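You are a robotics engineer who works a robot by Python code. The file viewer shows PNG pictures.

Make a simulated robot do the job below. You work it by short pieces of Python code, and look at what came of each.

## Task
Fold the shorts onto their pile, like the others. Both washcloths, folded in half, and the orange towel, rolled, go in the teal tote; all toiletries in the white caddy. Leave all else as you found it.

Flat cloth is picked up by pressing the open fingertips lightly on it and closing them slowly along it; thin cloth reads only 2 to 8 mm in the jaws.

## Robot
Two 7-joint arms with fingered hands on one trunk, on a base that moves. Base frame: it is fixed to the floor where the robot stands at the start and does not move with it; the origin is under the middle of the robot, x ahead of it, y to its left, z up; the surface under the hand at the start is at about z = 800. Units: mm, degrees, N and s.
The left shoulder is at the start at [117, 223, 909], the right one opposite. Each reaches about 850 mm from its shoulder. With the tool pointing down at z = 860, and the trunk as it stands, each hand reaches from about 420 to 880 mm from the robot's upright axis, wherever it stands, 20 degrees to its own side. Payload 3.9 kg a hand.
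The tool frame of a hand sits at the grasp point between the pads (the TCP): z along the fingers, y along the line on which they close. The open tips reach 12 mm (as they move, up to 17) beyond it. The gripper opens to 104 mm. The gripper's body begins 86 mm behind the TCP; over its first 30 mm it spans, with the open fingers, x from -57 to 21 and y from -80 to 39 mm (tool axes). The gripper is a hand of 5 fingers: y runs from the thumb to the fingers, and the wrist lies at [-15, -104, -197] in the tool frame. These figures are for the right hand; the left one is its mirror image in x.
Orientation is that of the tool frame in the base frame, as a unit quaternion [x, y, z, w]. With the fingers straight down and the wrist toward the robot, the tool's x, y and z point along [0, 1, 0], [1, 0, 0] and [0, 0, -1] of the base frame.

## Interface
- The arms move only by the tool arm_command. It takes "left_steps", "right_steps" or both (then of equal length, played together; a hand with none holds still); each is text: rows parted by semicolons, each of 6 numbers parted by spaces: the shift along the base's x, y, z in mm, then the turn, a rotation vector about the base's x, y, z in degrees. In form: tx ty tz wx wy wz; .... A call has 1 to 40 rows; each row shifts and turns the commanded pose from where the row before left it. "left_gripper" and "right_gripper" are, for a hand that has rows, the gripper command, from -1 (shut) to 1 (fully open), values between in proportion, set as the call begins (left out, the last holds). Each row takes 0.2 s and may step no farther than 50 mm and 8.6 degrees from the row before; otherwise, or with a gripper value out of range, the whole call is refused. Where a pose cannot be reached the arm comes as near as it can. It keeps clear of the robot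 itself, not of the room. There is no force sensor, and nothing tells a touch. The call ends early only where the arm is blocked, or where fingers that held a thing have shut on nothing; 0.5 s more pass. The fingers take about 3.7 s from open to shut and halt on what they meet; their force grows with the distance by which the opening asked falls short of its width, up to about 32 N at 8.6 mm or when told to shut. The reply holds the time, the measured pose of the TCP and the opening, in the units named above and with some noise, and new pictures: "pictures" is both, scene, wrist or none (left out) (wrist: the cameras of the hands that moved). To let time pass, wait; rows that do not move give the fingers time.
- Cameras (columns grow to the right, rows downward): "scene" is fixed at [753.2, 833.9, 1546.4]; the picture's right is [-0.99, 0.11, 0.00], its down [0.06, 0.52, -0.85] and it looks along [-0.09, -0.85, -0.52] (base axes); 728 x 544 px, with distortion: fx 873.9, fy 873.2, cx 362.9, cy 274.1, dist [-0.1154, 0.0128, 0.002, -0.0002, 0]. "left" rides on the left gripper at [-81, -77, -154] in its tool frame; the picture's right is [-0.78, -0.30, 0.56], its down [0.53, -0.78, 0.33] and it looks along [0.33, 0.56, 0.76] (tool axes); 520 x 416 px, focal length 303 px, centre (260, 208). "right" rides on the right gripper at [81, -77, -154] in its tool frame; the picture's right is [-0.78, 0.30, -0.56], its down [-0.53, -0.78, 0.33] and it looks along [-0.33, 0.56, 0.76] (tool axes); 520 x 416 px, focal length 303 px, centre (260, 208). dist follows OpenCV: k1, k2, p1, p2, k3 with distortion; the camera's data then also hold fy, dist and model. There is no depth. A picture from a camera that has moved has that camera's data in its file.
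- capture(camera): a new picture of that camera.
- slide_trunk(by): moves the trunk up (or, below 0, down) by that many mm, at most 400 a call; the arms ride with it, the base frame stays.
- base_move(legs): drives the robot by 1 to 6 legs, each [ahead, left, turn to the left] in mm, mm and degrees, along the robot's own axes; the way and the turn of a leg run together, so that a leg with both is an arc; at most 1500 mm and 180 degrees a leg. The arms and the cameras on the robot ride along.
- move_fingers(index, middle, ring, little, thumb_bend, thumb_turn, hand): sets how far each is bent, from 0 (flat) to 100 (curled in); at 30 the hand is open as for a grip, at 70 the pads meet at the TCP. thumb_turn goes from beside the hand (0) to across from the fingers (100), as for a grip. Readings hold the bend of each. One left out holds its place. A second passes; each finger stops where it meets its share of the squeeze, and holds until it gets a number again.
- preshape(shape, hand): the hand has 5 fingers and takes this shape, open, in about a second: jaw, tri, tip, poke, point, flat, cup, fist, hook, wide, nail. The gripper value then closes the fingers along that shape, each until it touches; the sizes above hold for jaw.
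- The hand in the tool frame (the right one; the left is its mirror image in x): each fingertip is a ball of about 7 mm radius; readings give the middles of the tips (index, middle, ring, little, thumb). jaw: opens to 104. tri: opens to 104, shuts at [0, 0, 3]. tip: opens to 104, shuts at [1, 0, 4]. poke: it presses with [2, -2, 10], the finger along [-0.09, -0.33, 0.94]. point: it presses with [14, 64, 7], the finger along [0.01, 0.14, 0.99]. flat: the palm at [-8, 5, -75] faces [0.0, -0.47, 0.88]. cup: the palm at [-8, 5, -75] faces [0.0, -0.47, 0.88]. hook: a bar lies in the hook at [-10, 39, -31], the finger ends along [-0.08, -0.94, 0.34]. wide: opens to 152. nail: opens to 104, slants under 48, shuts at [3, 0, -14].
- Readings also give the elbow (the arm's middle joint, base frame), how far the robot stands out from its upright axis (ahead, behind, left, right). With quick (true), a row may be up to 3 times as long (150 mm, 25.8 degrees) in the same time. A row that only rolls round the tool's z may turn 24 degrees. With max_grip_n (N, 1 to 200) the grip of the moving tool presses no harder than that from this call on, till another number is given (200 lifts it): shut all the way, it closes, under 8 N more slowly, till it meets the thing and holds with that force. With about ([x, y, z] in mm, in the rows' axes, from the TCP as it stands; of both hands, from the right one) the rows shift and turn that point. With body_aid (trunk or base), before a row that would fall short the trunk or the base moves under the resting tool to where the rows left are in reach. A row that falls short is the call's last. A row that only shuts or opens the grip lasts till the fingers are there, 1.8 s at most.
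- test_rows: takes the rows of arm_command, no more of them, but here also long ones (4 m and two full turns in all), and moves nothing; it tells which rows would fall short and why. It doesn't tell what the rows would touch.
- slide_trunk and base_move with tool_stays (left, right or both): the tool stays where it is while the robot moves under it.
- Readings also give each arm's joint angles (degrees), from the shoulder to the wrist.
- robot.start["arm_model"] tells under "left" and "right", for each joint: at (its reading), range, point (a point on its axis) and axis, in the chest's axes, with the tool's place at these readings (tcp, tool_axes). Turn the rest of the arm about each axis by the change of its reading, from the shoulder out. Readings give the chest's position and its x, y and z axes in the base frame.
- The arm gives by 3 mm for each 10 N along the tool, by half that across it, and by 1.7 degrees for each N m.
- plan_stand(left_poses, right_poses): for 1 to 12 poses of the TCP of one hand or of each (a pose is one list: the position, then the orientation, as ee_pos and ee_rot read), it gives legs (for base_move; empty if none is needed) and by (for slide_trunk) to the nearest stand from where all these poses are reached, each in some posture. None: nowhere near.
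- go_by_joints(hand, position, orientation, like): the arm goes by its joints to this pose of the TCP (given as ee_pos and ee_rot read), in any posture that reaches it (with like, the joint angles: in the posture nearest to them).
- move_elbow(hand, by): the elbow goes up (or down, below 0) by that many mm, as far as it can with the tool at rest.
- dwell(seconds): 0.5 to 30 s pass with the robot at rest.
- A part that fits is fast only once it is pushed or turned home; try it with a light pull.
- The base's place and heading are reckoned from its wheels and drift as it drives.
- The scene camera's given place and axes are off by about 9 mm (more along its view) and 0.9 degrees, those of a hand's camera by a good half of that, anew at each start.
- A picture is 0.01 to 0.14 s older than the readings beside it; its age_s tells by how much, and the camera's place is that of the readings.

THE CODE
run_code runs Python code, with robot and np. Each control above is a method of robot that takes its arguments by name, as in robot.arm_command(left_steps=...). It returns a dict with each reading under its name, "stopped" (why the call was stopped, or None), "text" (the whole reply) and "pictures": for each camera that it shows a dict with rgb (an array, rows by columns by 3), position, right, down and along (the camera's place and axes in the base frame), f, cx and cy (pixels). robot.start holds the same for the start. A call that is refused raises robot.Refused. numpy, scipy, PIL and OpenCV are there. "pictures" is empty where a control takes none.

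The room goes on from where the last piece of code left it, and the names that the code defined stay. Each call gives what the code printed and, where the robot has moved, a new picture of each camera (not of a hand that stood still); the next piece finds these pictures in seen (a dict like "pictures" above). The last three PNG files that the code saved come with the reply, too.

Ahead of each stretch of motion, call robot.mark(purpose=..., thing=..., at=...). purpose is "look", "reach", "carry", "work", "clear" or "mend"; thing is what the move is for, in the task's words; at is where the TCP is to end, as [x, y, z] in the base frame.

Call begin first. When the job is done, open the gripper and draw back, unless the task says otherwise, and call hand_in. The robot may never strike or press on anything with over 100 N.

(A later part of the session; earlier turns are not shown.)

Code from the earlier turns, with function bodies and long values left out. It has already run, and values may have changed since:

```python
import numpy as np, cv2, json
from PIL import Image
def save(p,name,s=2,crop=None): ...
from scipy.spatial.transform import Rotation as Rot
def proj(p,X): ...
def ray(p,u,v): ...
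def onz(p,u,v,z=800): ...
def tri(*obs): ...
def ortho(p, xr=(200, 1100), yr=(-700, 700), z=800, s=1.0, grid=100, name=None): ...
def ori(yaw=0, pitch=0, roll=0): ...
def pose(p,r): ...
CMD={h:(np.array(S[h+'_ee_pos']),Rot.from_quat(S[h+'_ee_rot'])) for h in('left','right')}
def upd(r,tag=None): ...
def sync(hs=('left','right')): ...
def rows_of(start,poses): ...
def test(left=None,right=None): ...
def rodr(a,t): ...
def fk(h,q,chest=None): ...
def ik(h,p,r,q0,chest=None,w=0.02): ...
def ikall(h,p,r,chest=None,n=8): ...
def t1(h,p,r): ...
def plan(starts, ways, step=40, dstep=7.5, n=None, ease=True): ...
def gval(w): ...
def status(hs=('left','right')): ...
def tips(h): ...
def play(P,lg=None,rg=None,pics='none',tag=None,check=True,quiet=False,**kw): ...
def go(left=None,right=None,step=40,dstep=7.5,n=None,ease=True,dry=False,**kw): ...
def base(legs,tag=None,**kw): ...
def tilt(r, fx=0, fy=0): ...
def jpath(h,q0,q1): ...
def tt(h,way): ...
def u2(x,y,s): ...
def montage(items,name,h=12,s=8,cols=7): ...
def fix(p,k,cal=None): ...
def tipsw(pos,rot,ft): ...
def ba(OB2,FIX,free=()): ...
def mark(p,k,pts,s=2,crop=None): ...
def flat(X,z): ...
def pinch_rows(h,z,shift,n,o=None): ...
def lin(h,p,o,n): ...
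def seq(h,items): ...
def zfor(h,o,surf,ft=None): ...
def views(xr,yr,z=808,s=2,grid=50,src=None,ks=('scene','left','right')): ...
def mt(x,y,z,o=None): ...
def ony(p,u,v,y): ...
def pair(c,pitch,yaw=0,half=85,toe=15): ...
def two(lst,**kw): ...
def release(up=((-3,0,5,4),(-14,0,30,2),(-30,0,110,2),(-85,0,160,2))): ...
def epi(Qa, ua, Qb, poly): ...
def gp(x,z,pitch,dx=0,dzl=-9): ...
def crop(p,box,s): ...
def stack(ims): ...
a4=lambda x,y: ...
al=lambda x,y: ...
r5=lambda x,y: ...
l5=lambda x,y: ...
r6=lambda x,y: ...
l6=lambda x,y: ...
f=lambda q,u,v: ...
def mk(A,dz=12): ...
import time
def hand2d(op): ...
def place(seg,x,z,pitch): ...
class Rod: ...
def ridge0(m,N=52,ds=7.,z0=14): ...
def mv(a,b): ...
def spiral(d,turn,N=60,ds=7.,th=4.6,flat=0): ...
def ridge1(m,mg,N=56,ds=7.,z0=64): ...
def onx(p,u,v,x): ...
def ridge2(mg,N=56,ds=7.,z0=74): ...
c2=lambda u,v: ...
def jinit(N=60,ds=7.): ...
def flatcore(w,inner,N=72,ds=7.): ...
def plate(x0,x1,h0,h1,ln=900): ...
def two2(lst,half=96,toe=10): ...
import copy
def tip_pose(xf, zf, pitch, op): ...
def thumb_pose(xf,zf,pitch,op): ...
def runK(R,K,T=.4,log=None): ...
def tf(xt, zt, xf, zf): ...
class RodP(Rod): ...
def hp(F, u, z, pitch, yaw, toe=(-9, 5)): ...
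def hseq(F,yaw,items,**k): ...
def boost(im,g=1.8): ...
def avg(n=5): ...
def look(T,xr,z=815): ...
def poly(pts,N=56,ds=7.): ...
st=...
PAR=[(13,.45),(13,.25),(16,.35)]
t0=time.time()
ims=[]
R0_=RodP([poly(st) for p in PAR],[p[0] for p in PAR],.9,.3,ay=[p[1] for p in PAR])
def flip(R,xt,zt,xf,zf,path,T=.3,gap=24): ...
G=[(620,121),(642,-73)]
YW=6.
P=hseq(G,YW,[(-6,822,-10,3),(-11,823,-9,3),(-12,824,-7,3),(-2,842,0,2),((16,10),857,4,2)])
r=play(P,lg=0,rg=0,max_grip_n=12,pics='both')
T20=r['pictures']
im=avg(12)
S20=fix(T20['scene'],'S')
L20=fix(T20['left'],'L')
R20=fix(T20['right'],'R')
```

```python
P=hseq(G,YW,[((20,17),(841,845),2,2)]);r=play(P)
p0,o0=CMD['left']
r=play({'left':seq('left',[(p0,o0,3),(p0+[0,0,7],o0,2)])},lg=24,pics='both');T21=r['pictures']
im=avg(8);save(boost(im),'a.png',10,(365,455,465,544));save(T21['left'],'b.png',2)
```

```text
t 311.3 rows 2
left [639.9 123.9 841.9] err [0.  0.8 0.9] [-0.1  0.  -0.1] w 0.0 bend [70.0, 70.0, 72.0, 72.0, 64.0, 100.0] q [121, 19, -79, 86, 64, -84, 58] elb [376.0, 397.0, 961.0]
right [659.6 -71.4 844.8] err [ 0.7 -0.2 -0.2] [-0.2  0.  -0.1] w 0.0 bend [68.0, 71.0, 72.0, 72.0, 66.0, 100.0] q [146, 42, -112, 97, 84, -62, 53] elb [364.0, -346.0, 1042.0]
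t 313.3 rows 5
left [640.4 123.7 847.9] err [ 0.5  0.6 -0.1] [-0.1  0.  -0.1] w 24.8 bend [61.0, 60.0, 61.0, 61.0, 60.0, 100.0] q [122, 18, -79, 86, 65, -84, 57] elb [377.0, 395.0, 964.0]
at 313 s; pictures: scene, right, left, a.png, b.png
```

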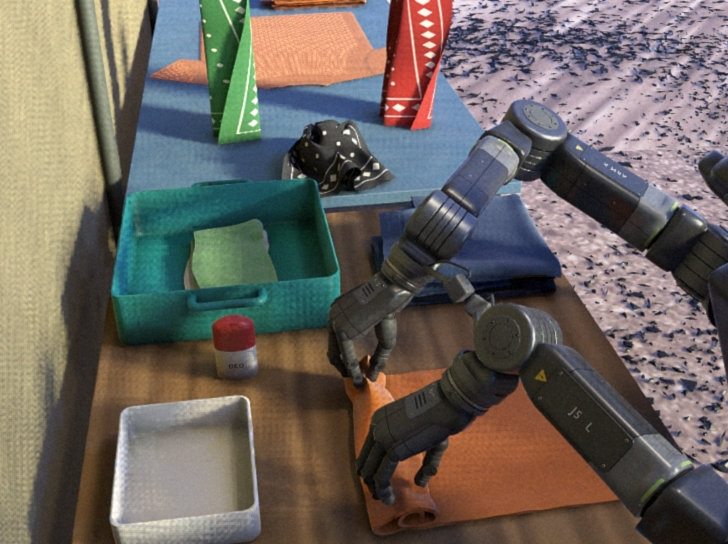

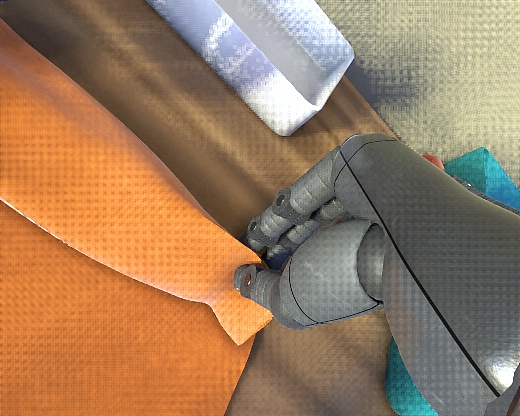

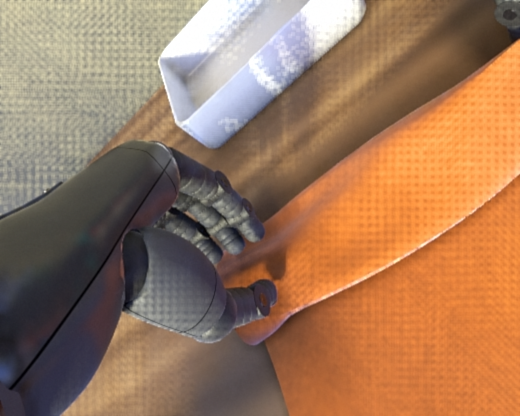

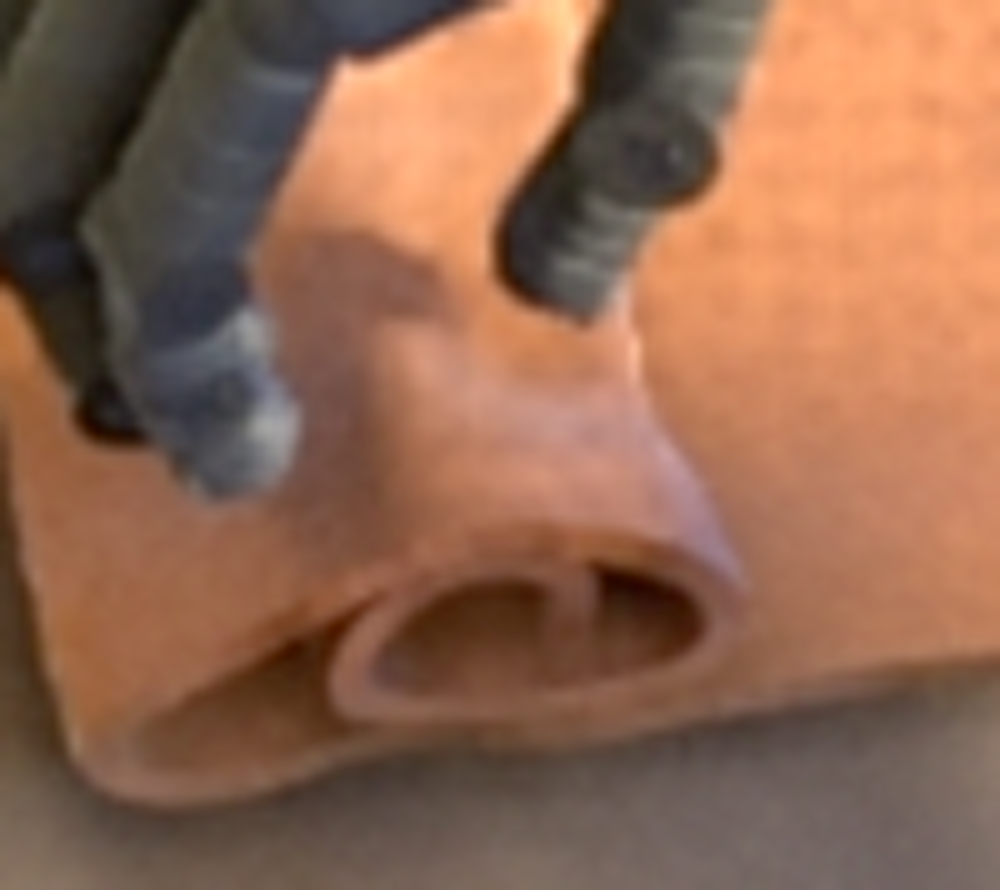

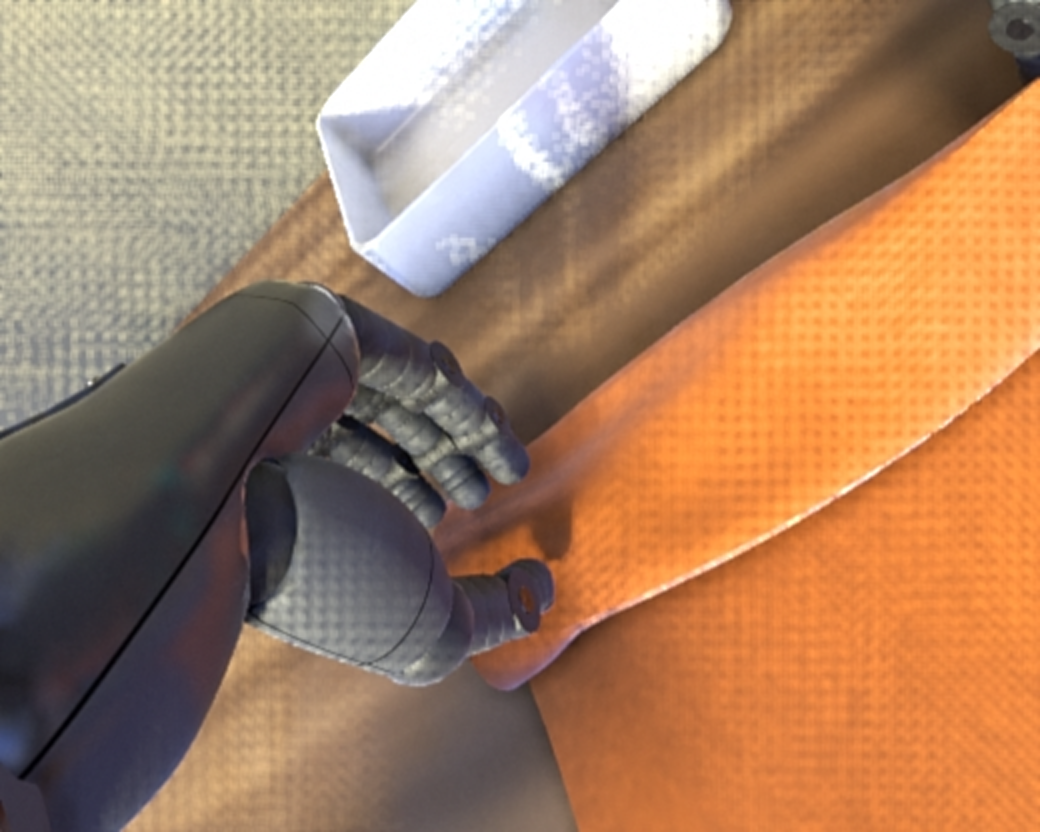

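```python
S21=fix(T21['scene'],'S')
for y in(180,190):print([ony(S21,365+u/10,455+v/10,y).round()[[0,2]].tolist() for u,v in[(745,600),(540,520),(335,680),(75,750),(180,805),(500,745)]])
look(T21,(560,720),z=818);print(tips('left').round())
Image.fromarray(mark(T21['scene'],'S',list(tips('left')),s=8,crop=(345,440,465,544))).save('b.png')
```

```text
[[599.0, 821.0], [622.0, 837.0], [645.0, 814.0], [674.0, 807.0], [662.0, 796.0], [626.0, 801.0]]
[[601.0, 832.0], [624.0, 848.0], [646.0, 825.0], [675.0, 818.0], [663.0, 808.0], [628.0, 813.0]]
Traceback (most recent call last):
  File "code141", line 4, in <module>
    look(T21,(560,720),z=818);print(tips('left').round())
    ~~~~^^^^^^^^^^^^^^^^^^^^^
  File "code132", line 8, in look
    L,R=fix(T['left'],'L'),fix(T['right'],'R')
                               ~^^^^^^^^^
KeyError: 'right'
at 313 s; pictures: none, as the robot has not moved
```

```python
T21['right']=robot.capture(camera='right')['pictures']['right']
look(T21,(560,720),z=818);print(tips('left').round())
Image.fromarray(mark(T21['scene'],'S',list(tips('left')),s=8,crop=(345,440,465,544))).save('b.png')
```

```text
[[659. 117. 845.]
 [661. 134. 844.]
 [662. 150. 849.]
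 [663. 166. 861.]
 [621. 126. 844.]]
at 313 s; pictures: a.png, b.png
```

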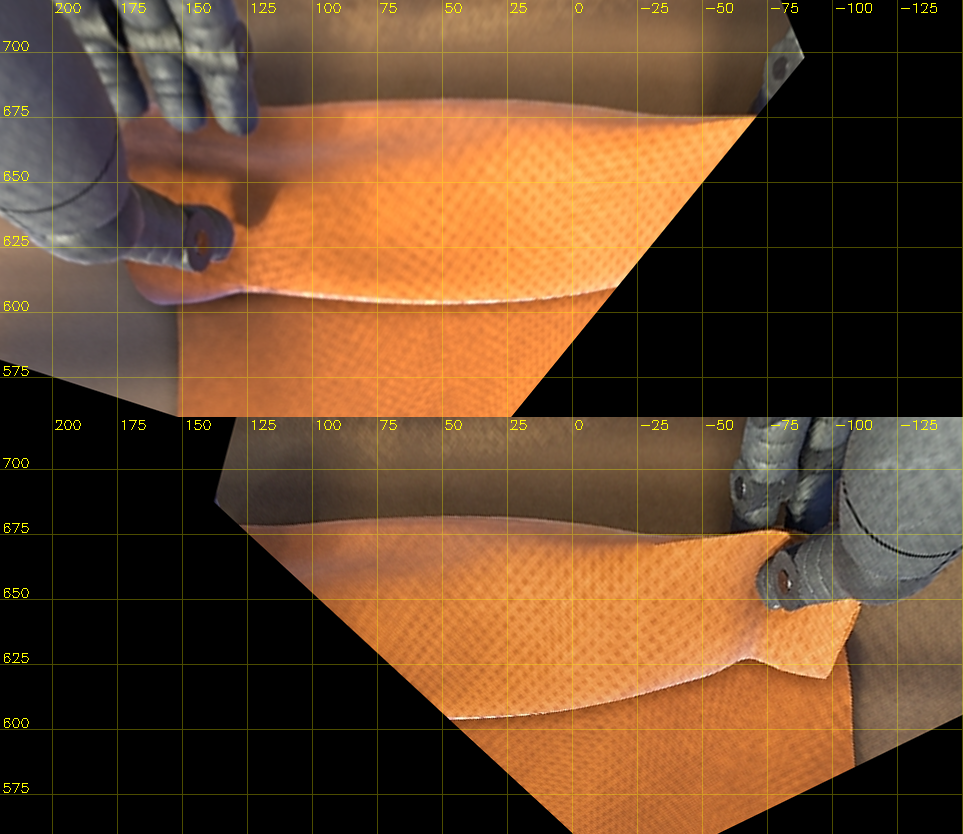

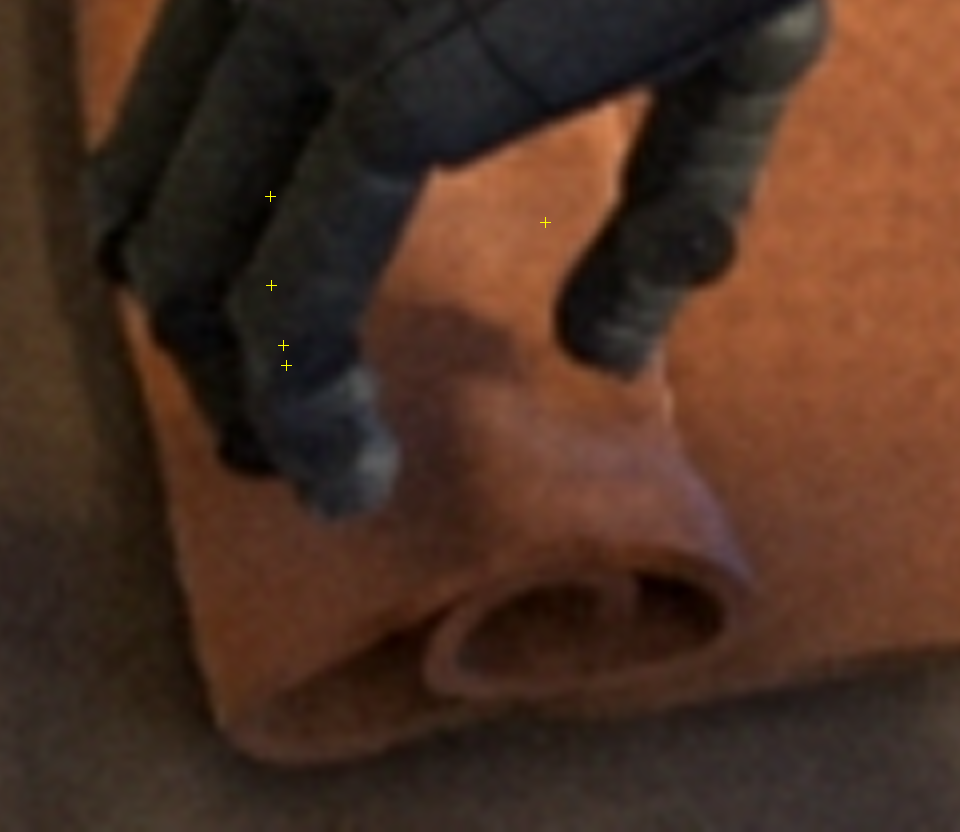

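```python
def lp(x,y,z,p): return (np.array([x,y,z],float),Rot.from_euler('z',6,degrees=True)*tilt(ori(-9),p))
r=play({'left':seq('left',[lp(643,124,840,-5)+(2,),lp(643,124,826,-8)+(2,)])},lg=34)
r=play({'left':seq('left',[lp(643,124,826.5,-8)+(2,),lp(642,124,830,-6)+(3,),lp(642,124,832,-4)+(3,),lp(643,124,848,2)+(2,)])},lg=0,max_grip_n=12,pics='both');T22=r['pictures']
im=avg(8);save(boost(im),'a.png',10,(365,455,465,544));save(T22['left'],'b.png',2)
```

```text
t 314.4 rows 4
left [643.1 125.1 826.2] err [0.1 1.1 0.2] [-0.2  0.1 -0.1] w 33.2 bend [57.0, 57.0, 57.0, 57.0, 57.0, 100.0] q [121, 16, -79, 76, 73, -86, 51] elb [383.0, 380.0, 959.0]
t 318.4 rows 10
left [643.5 124.9 848.4] err [0.5 0.9 0.4] [-0.2  0.1 -0.2] w 0.0 bend [69.0, 70.0, 71.0, 72.0, 68.0, 100.0] q [122, 18, -79, 85, 65, -83, 57] elb [376.0, 395.0, 966.0]
at 318 s; pictures: scene, left, a.png, b.png
```

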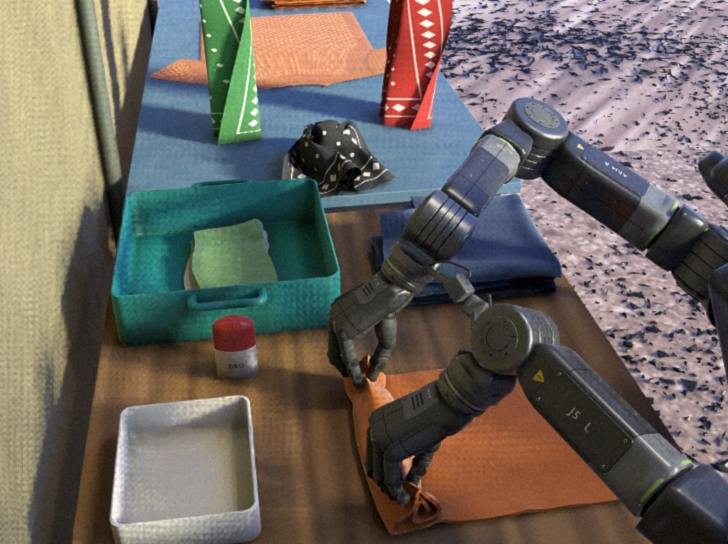

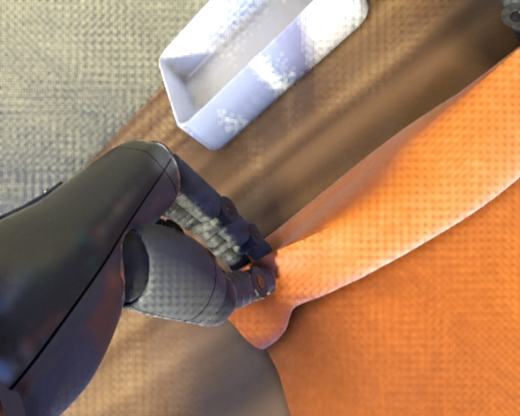

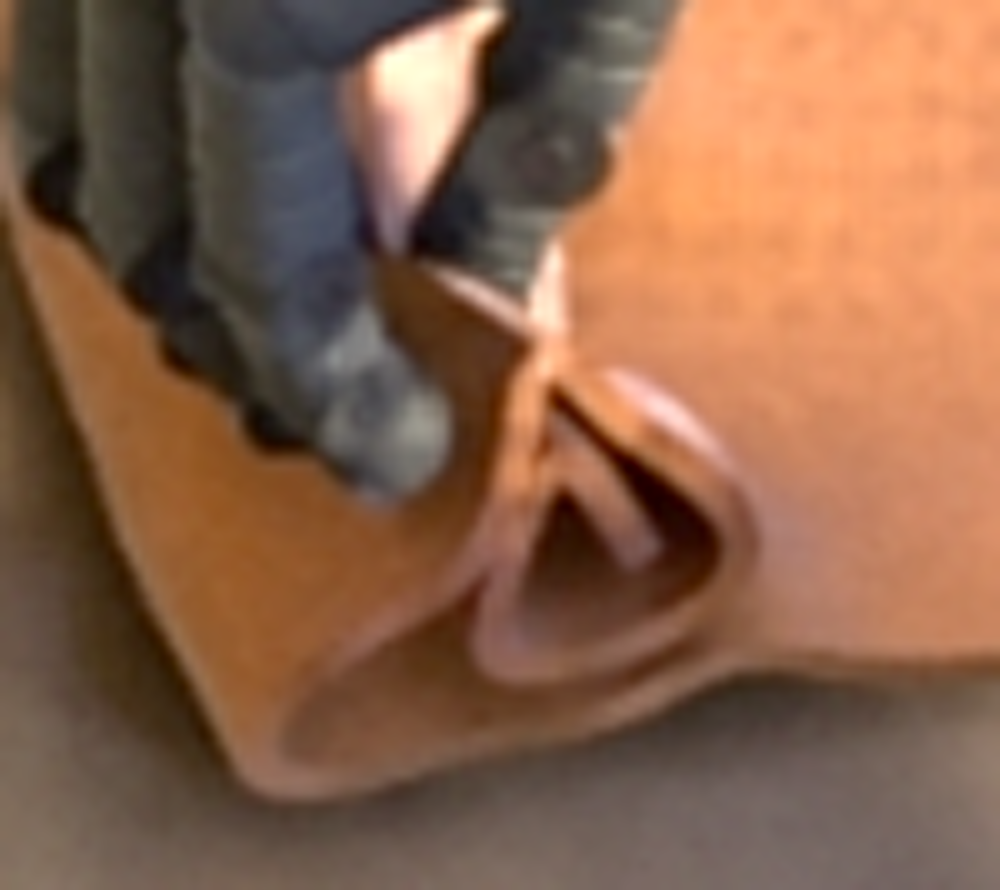

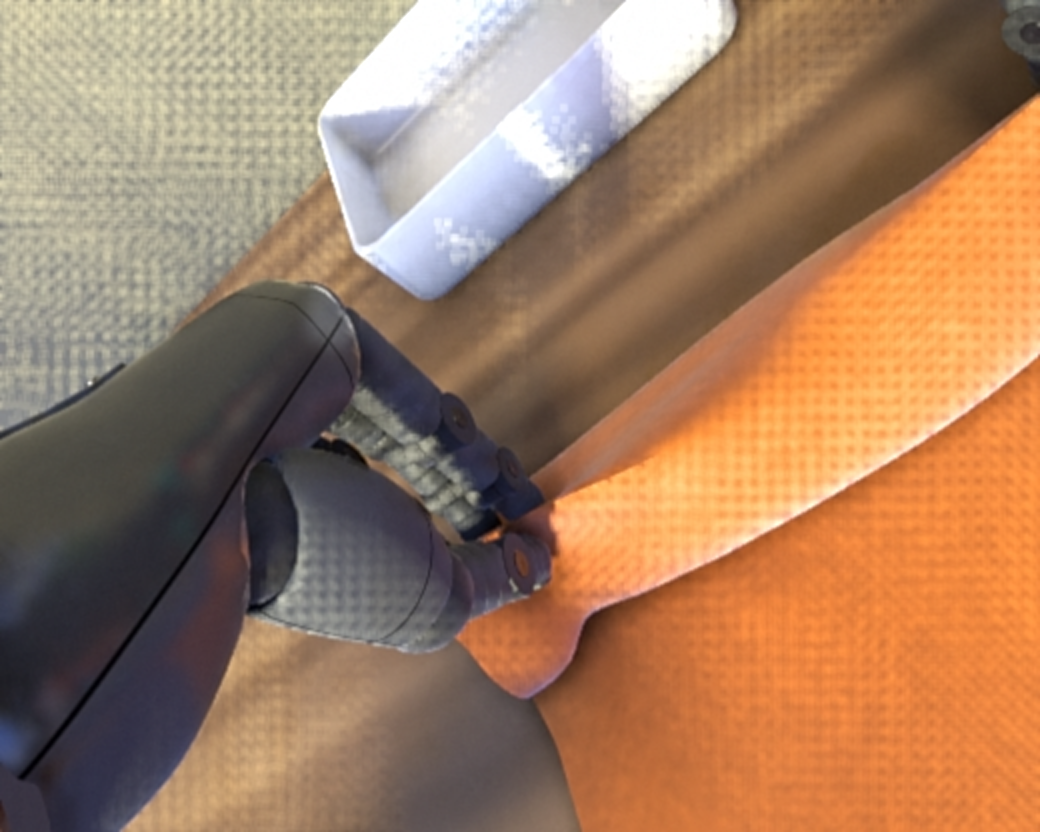

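```python
def wp(l,r_,p):
    Z=Rot.from_euler('z',5,degrees=True)
    return (np.array(l,float),Z*tilt(ori(-8),p)),(np.array(r_,float),Z*tilt(ori(6),p))
def wseq(items):
    a=[(wp(l,r_,p),n) for l,r_,p,n in items]
    return {h:seq(h,[(w[i][0],w[i][1],n) for w,n in a]) for i,h in enumerate(('left','right'))}
r=play(wseq([((654,123,866),(660,-74,864),3,2),((672,122,868),(671,-76,866),4,2),((685,123,856),(683,-75,855),5,2)]),pics='both');T23=r['pictures']
im=avg(8);save(boost(im),'c.png',6,(300,360,460,544));save(T23['left'],'a.png',2);save(T23['right'],'b.png',2)
```

```text
t 320.0 rows 6
left [685.1 124.  856.1] err [0.1 1.  0.1] [-0.3 -0.2  0.2] w 0.0 bend [69.0, 70.0, 71.0, 72.0, 68.0, 100.0] q [122, 15, -79, 76, 62, -79, 52] elb [383.0, 376.0, 965.0]
right [684.  -74.1 855. ] err [1.  0.9 0. ] [-0.1  0.1 -0.2] w 0.0 bend [68.0, 71.0, 72.0, 72.0, 66.0, 100.0] q [145, 41, -112, 93, 82, -60, 51] elb [368.0, -341.0, 1042.0]
at 320 s; pictures: scene, right, left, c.png, a.png, b.png
```

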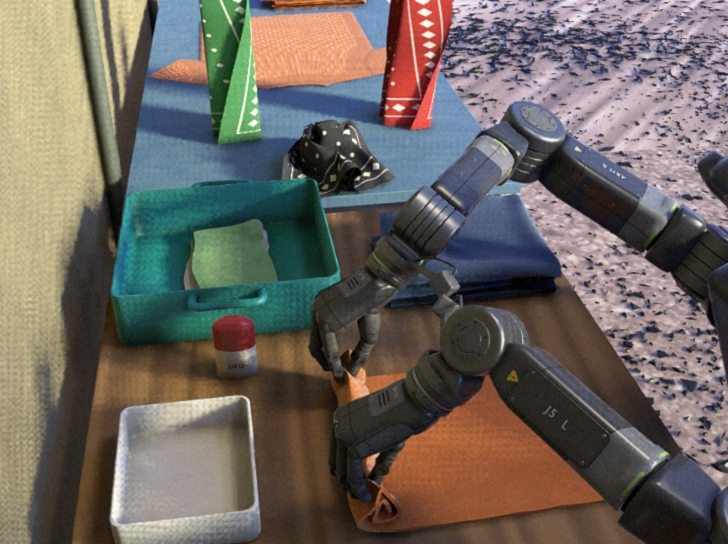

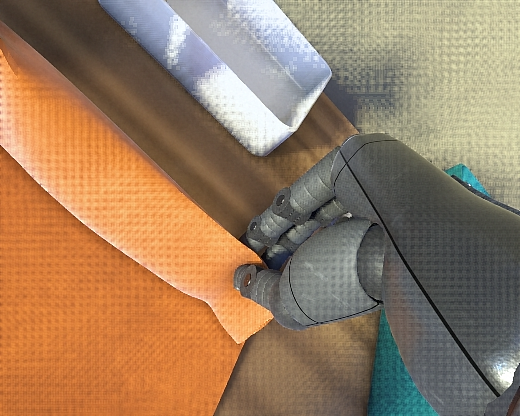

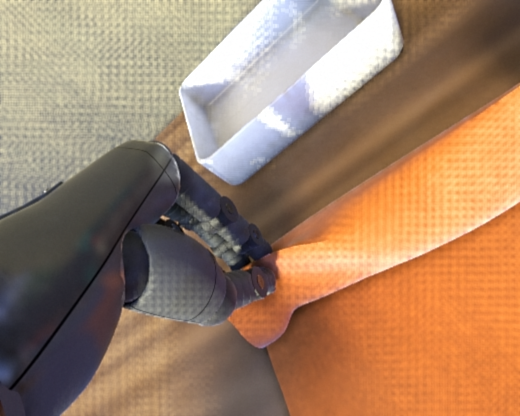

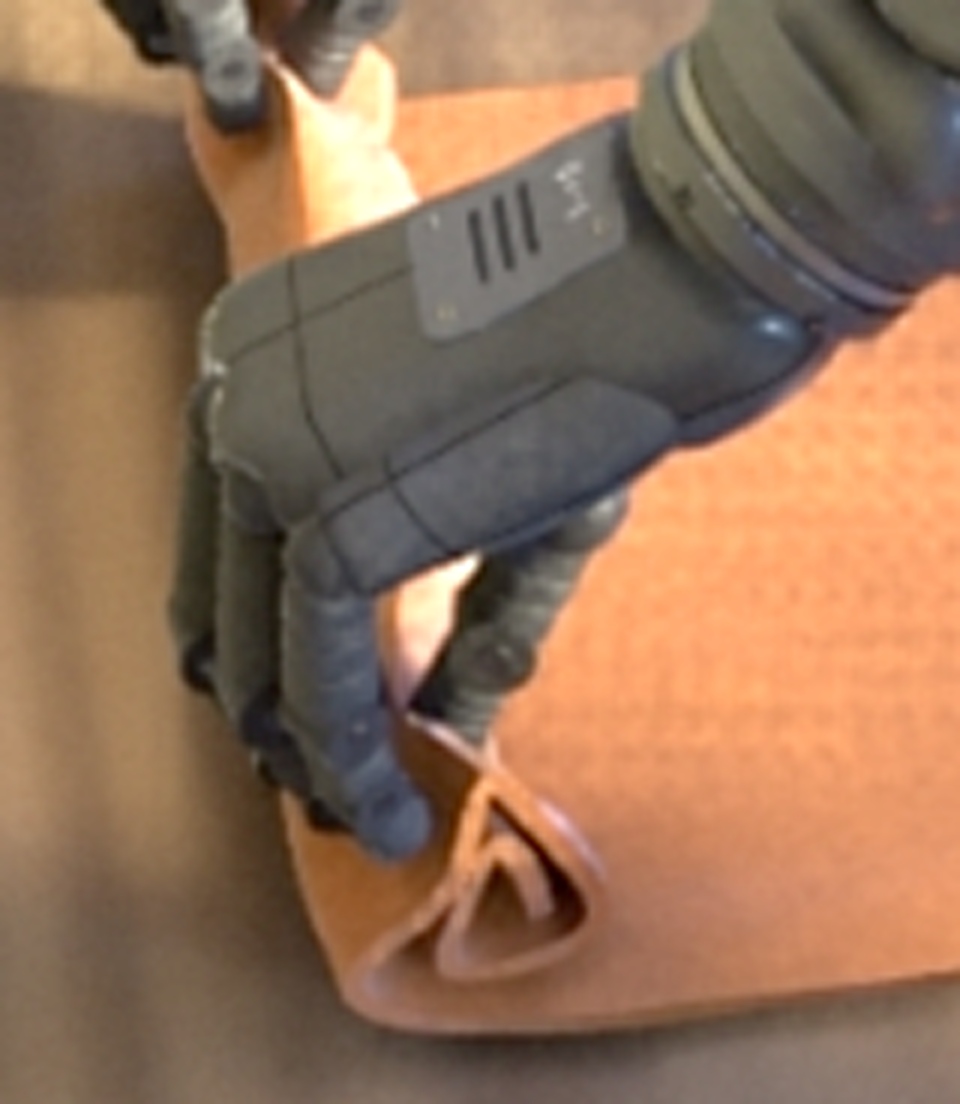

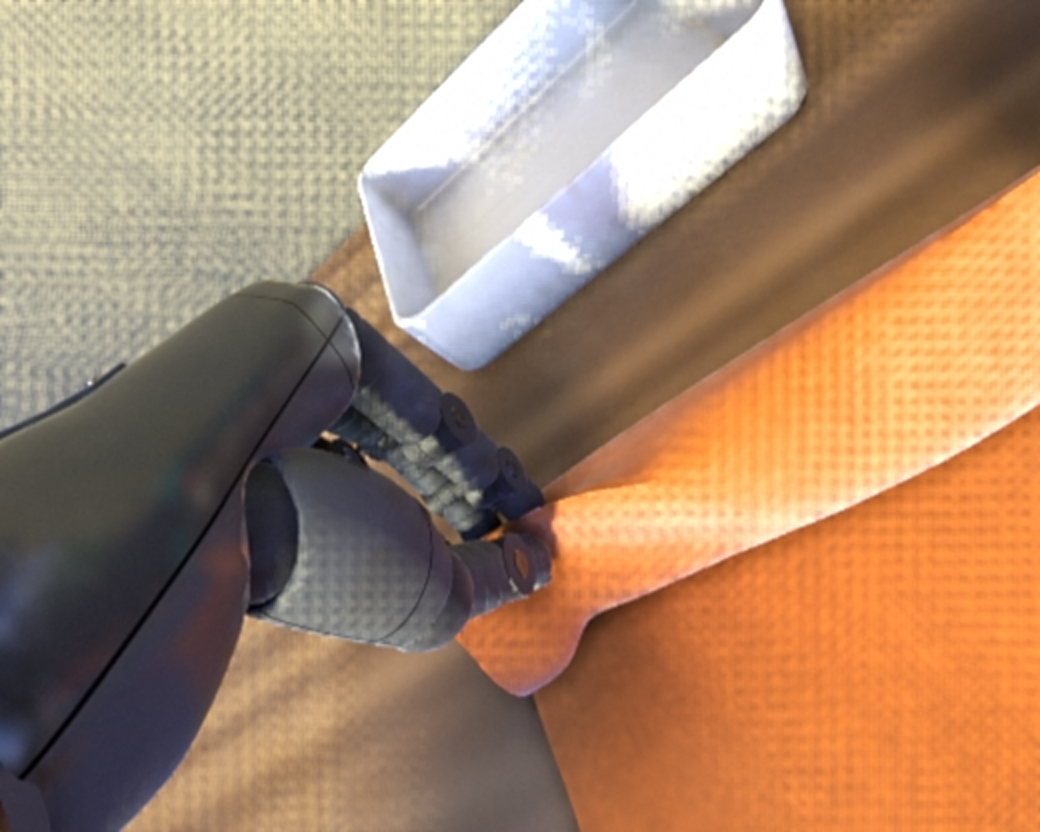

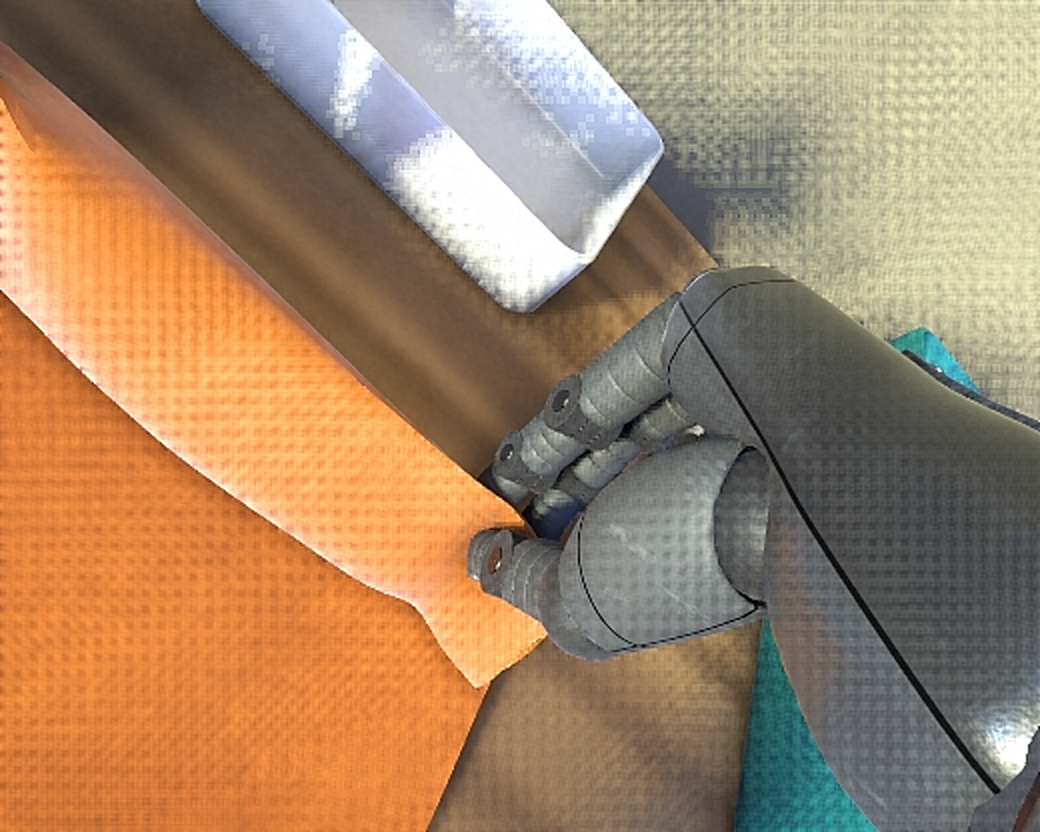

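```python
r=play(wseq([((680,122,844),(680,-76,846),4,2),((671,121,831),(668,-77,841),2,2)]))
p0,o0=CMD['left']
r=play({'left':seq('left',[(p0+[0,0,3],o0,3),lp(674,122,846,-4)+(2,),lp(679,122,850,-12)+(2,)])},lg=40,pics='both');T24=r['pictures'];T24['right']=robot.capture(camera='right')['pictures']['right']
look(T24,(580,740),z=818);save(boost(avg()),'c.png',6,(300,360,460,544));print(onz(fix(T24['scene'],'S'),556,353,802).round())
```

```text
t 321.4 rows 4
left [671.6 122.1 832.2] err [0.6 1.1 1.2] [ 0.  -0.   0.1] w 0.0 bend [69.0, 70.0, 71.0, 72.0, 68.0, 100.0] q [121, 16, -80, 78, 64, -80, 54] elb [383.0, 380.0, 958.0]
right [669.3 -76.6 841.1] err [1.3 0.4 0.1] [ 0.   0.1 -0.1] w 0.0 bend [68.0, 71.0, 72.0, 72.0, 66.0, 100.0] q [145, 41, -114, 95, 84, -60, 51] elb [365.0, -344.0, 1043.0]
t 323.5 rows 7
left [679.1 122.6 850.2] err [0.1 0.6 0.2] [-0.1  0.3 -0. ] w 40.8 bend [55.0, 54.0, 55.0, 55.0, 54.0, 100.0] q [123, 7, -76, 55, 76, -88, 39] elb [392.0, 332.0, 973.0]
[ 374. -117.  802.]
at 324 s; pictures: scene, right, left, a.png, c.png
```

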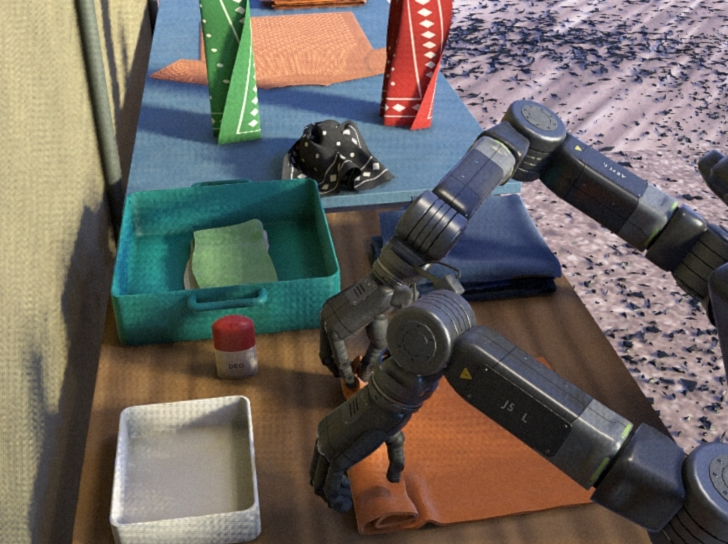

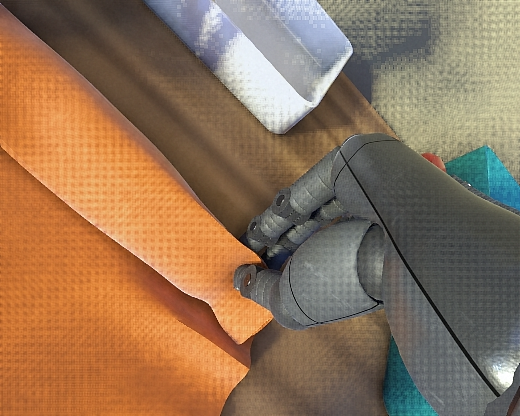

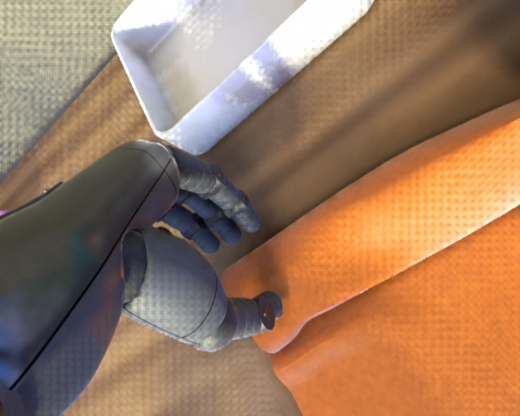

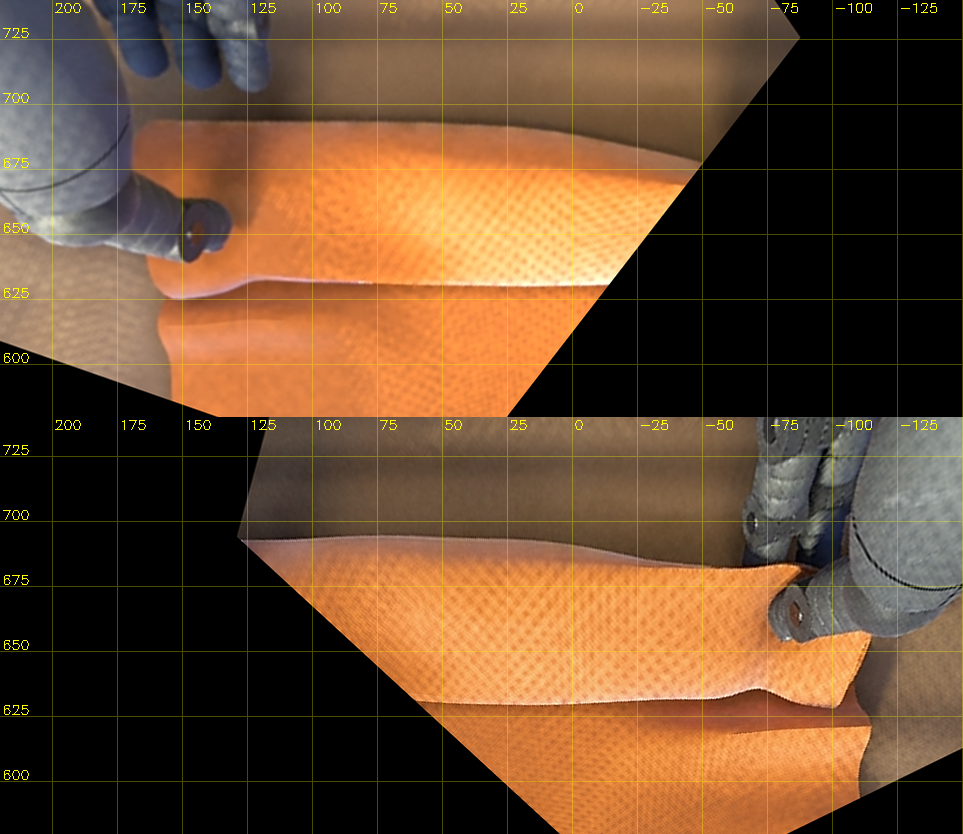

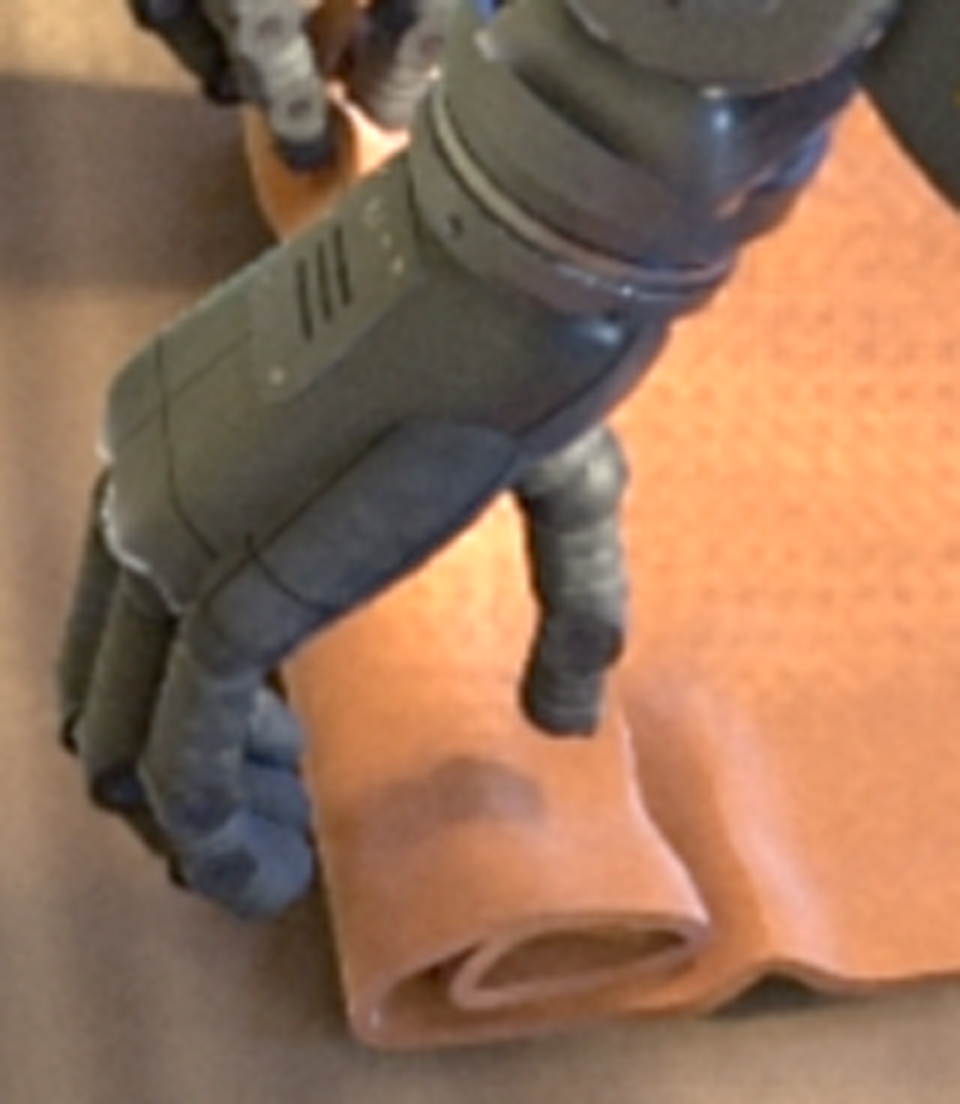

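```python
r=play({'left':seq('left',[lp(680,121,834,-16)+(1,),lp(680,121,816.5,-16)+(2,)])})
robot.mark(purpose='work',thing='orange towel',at=[615,20,830])
pr_,or_=CMD['right']
P={'left':seq('left',[lp(679,121,816,-21)+(3,),lp(678,121,818,-19)+(3,),lp(678,121,820,-16)+(3,),lp(672,121,838,0)+(3,)]),
   'right':seq('right',[(pr_+[8,1,0],or_,3),(pr_+[17,2,0],or_,3),(pr_+[18,2,0],or_,3),(pr_+[18,2,0],or_,3)])}
r=play(P,lg=0,max_grip_n=12,pics='both');T25=r['pictures']
save(boost(avg()),'c.png',6,(300,360,460,544));save(T25['left'],'a.png',2);save(T25['right'],'b.png',2)
```

```text
t 324.5 rows 3
left [680.8 121.6 818.4] err [0.8 0.6 1.9] [-0.1 -0.   0.1] w 40.8 bend [55.0, 55.0, 55.0, 55.0, 54.0, 100.0] q [120, 5, -76, 52, 76, -87, 37] elb [397.0, 323.0, 957.0]
t 327.4 rows 12
left [672.2 122.2 838.1] err [0.2 1.2 0.1] [ 0.  -0.   0.2] w 0.0 bend [69.0, 70.0, 71.0, 72.0, 64.0, 100.0] q [121, 15, -80, 76, 66, -81, 52] elb [384.0, 375.0, 963.0]
right [687.1 -75.  840.7] err [ 1.1  0.  -0.3] [ 0.1  0.1 -0.1] w 0.0 bend [68.0, 71.0, 72.0, 72.0, 66.0, 100.0] q [144, 40, -113, 90, 85, -60, 48] elb [374.0, -335.0, 1039.0]
at 328 s; pictures: scene, right, left, c.png, a.png, b.png
```

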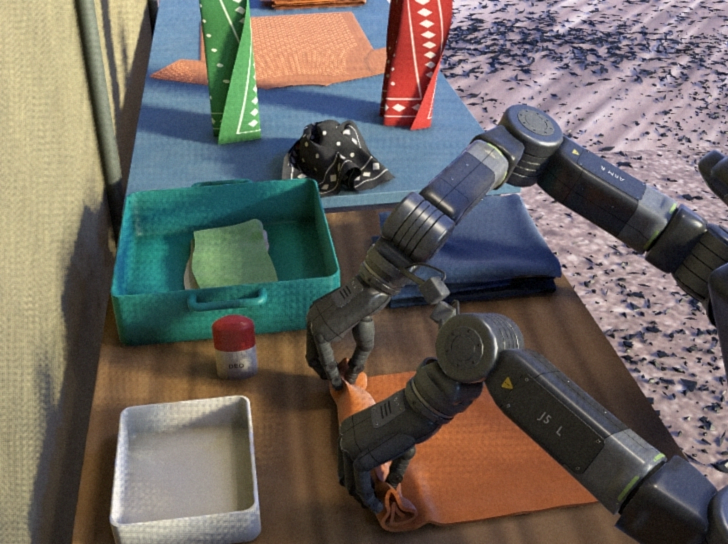

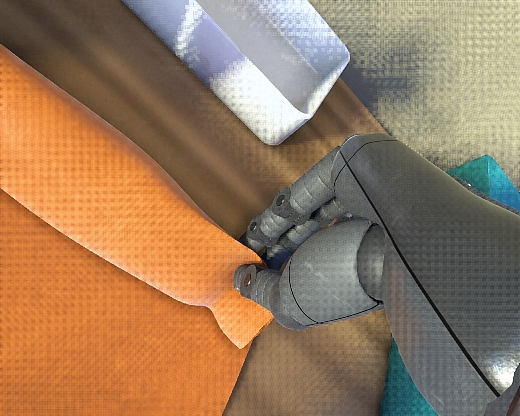

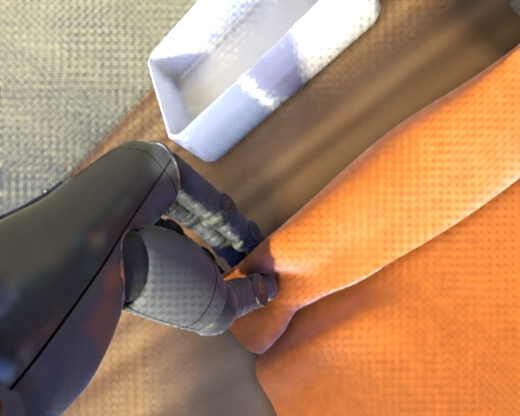

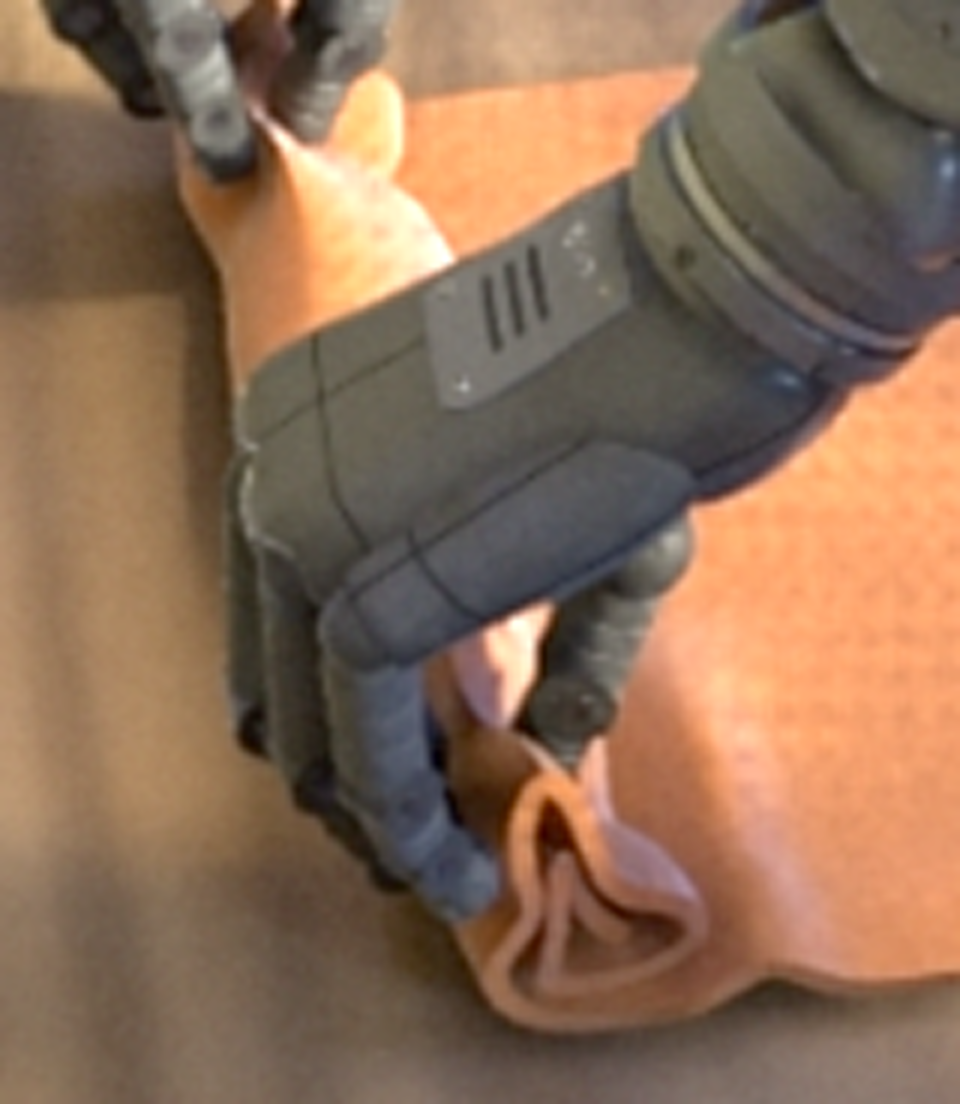

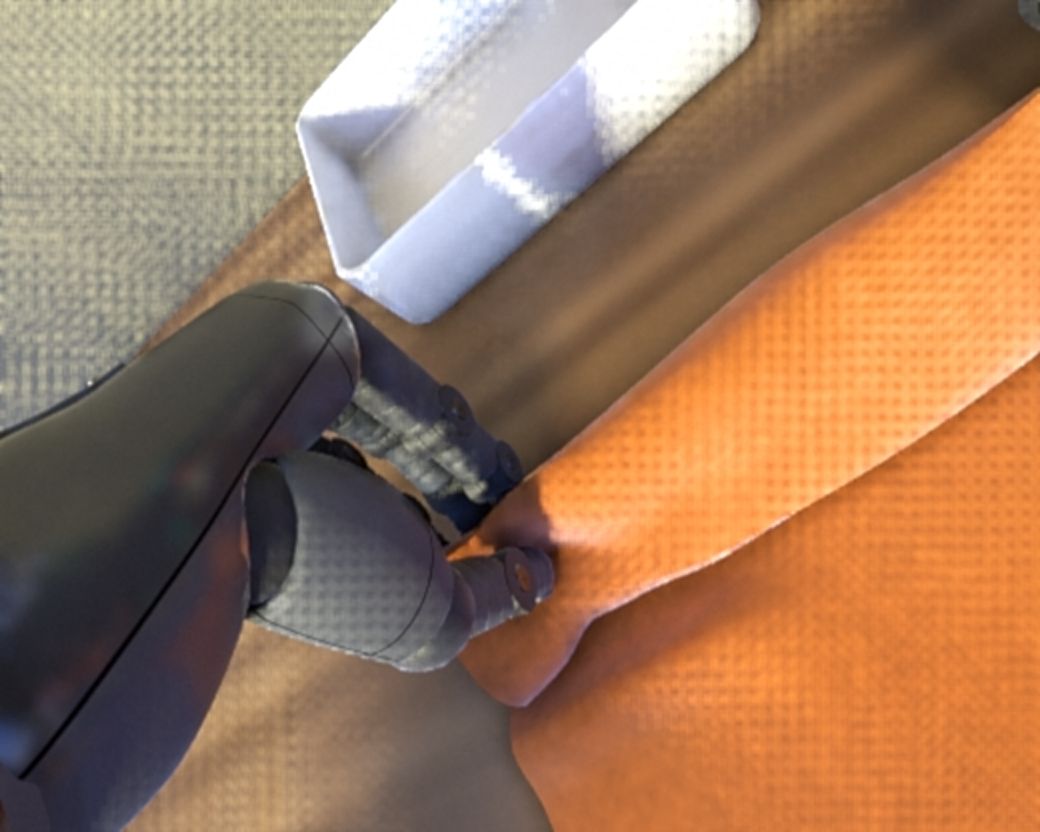

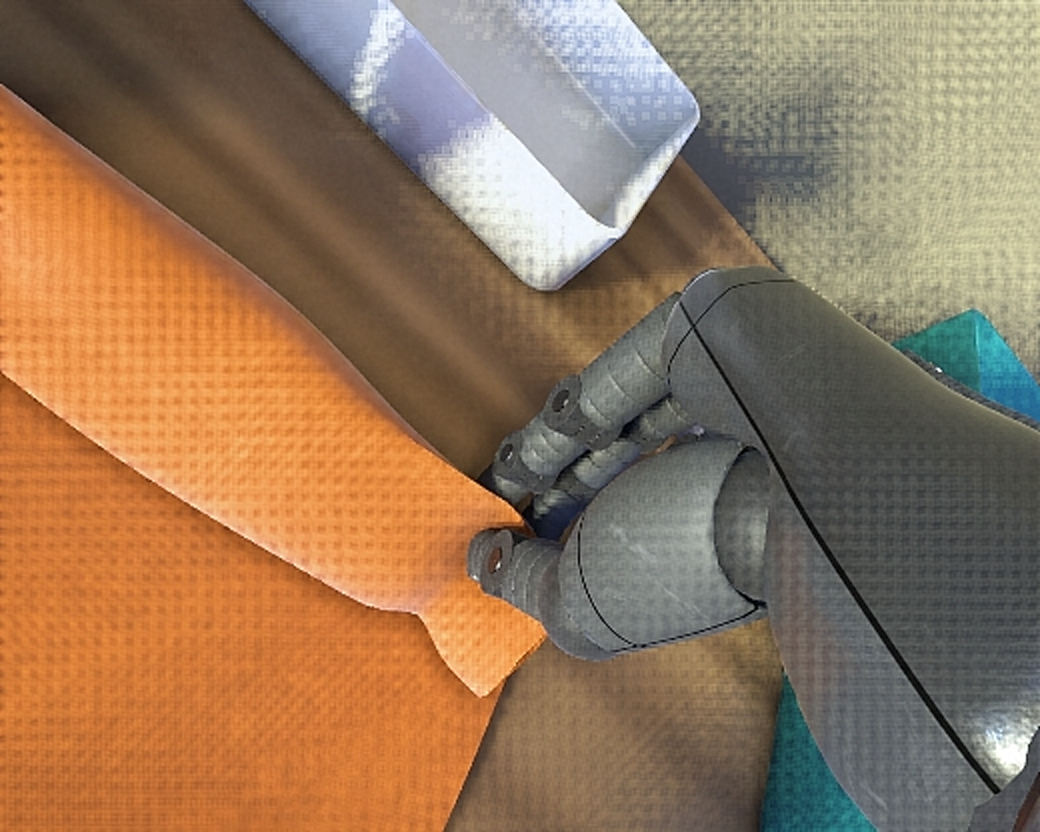

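```python
r=play(wseq([((658,120,844),(674,-76,846),14,2),((638,118,845),(654,-78,846),27,2),((620,116,840),(636,-80,840),36,2),((609,115,831),(625,-81,831),38,2)]),pics='both');T26=r['pictures']
save(boost(avg()),'c.png',6,(330,360,490,544));save(T26['left'],'a.png',2);save(T26['right'],'b.png',2)
```

```text
t 329.9 rows 8
left [609.1 115.8 831.1] err [0.1 0.8 0.1] [-0.1  0.2 -0.1] w 0.0 bend [66.0, 70.0, 71.0, 72.0, 64.0, 100.0] q [118, 25, -92, 118, 20, -86, 86] elb [365.0, 428.0, 937.0]
right [626.2 -81.2 832.1] err [ 1.2 -0.2  1.1] [ 0.2 -0.  -0.3] w 0.0 bend [68.0, 71.0, 72.0, 72.0, 66.0, 100.0] q [139, 56, -117, 130, 19, -65, 94] elb [333.0, -406.0, 990.0]
at 330 s; pictures: scene, right, left, c.png, a.png, b.png
```

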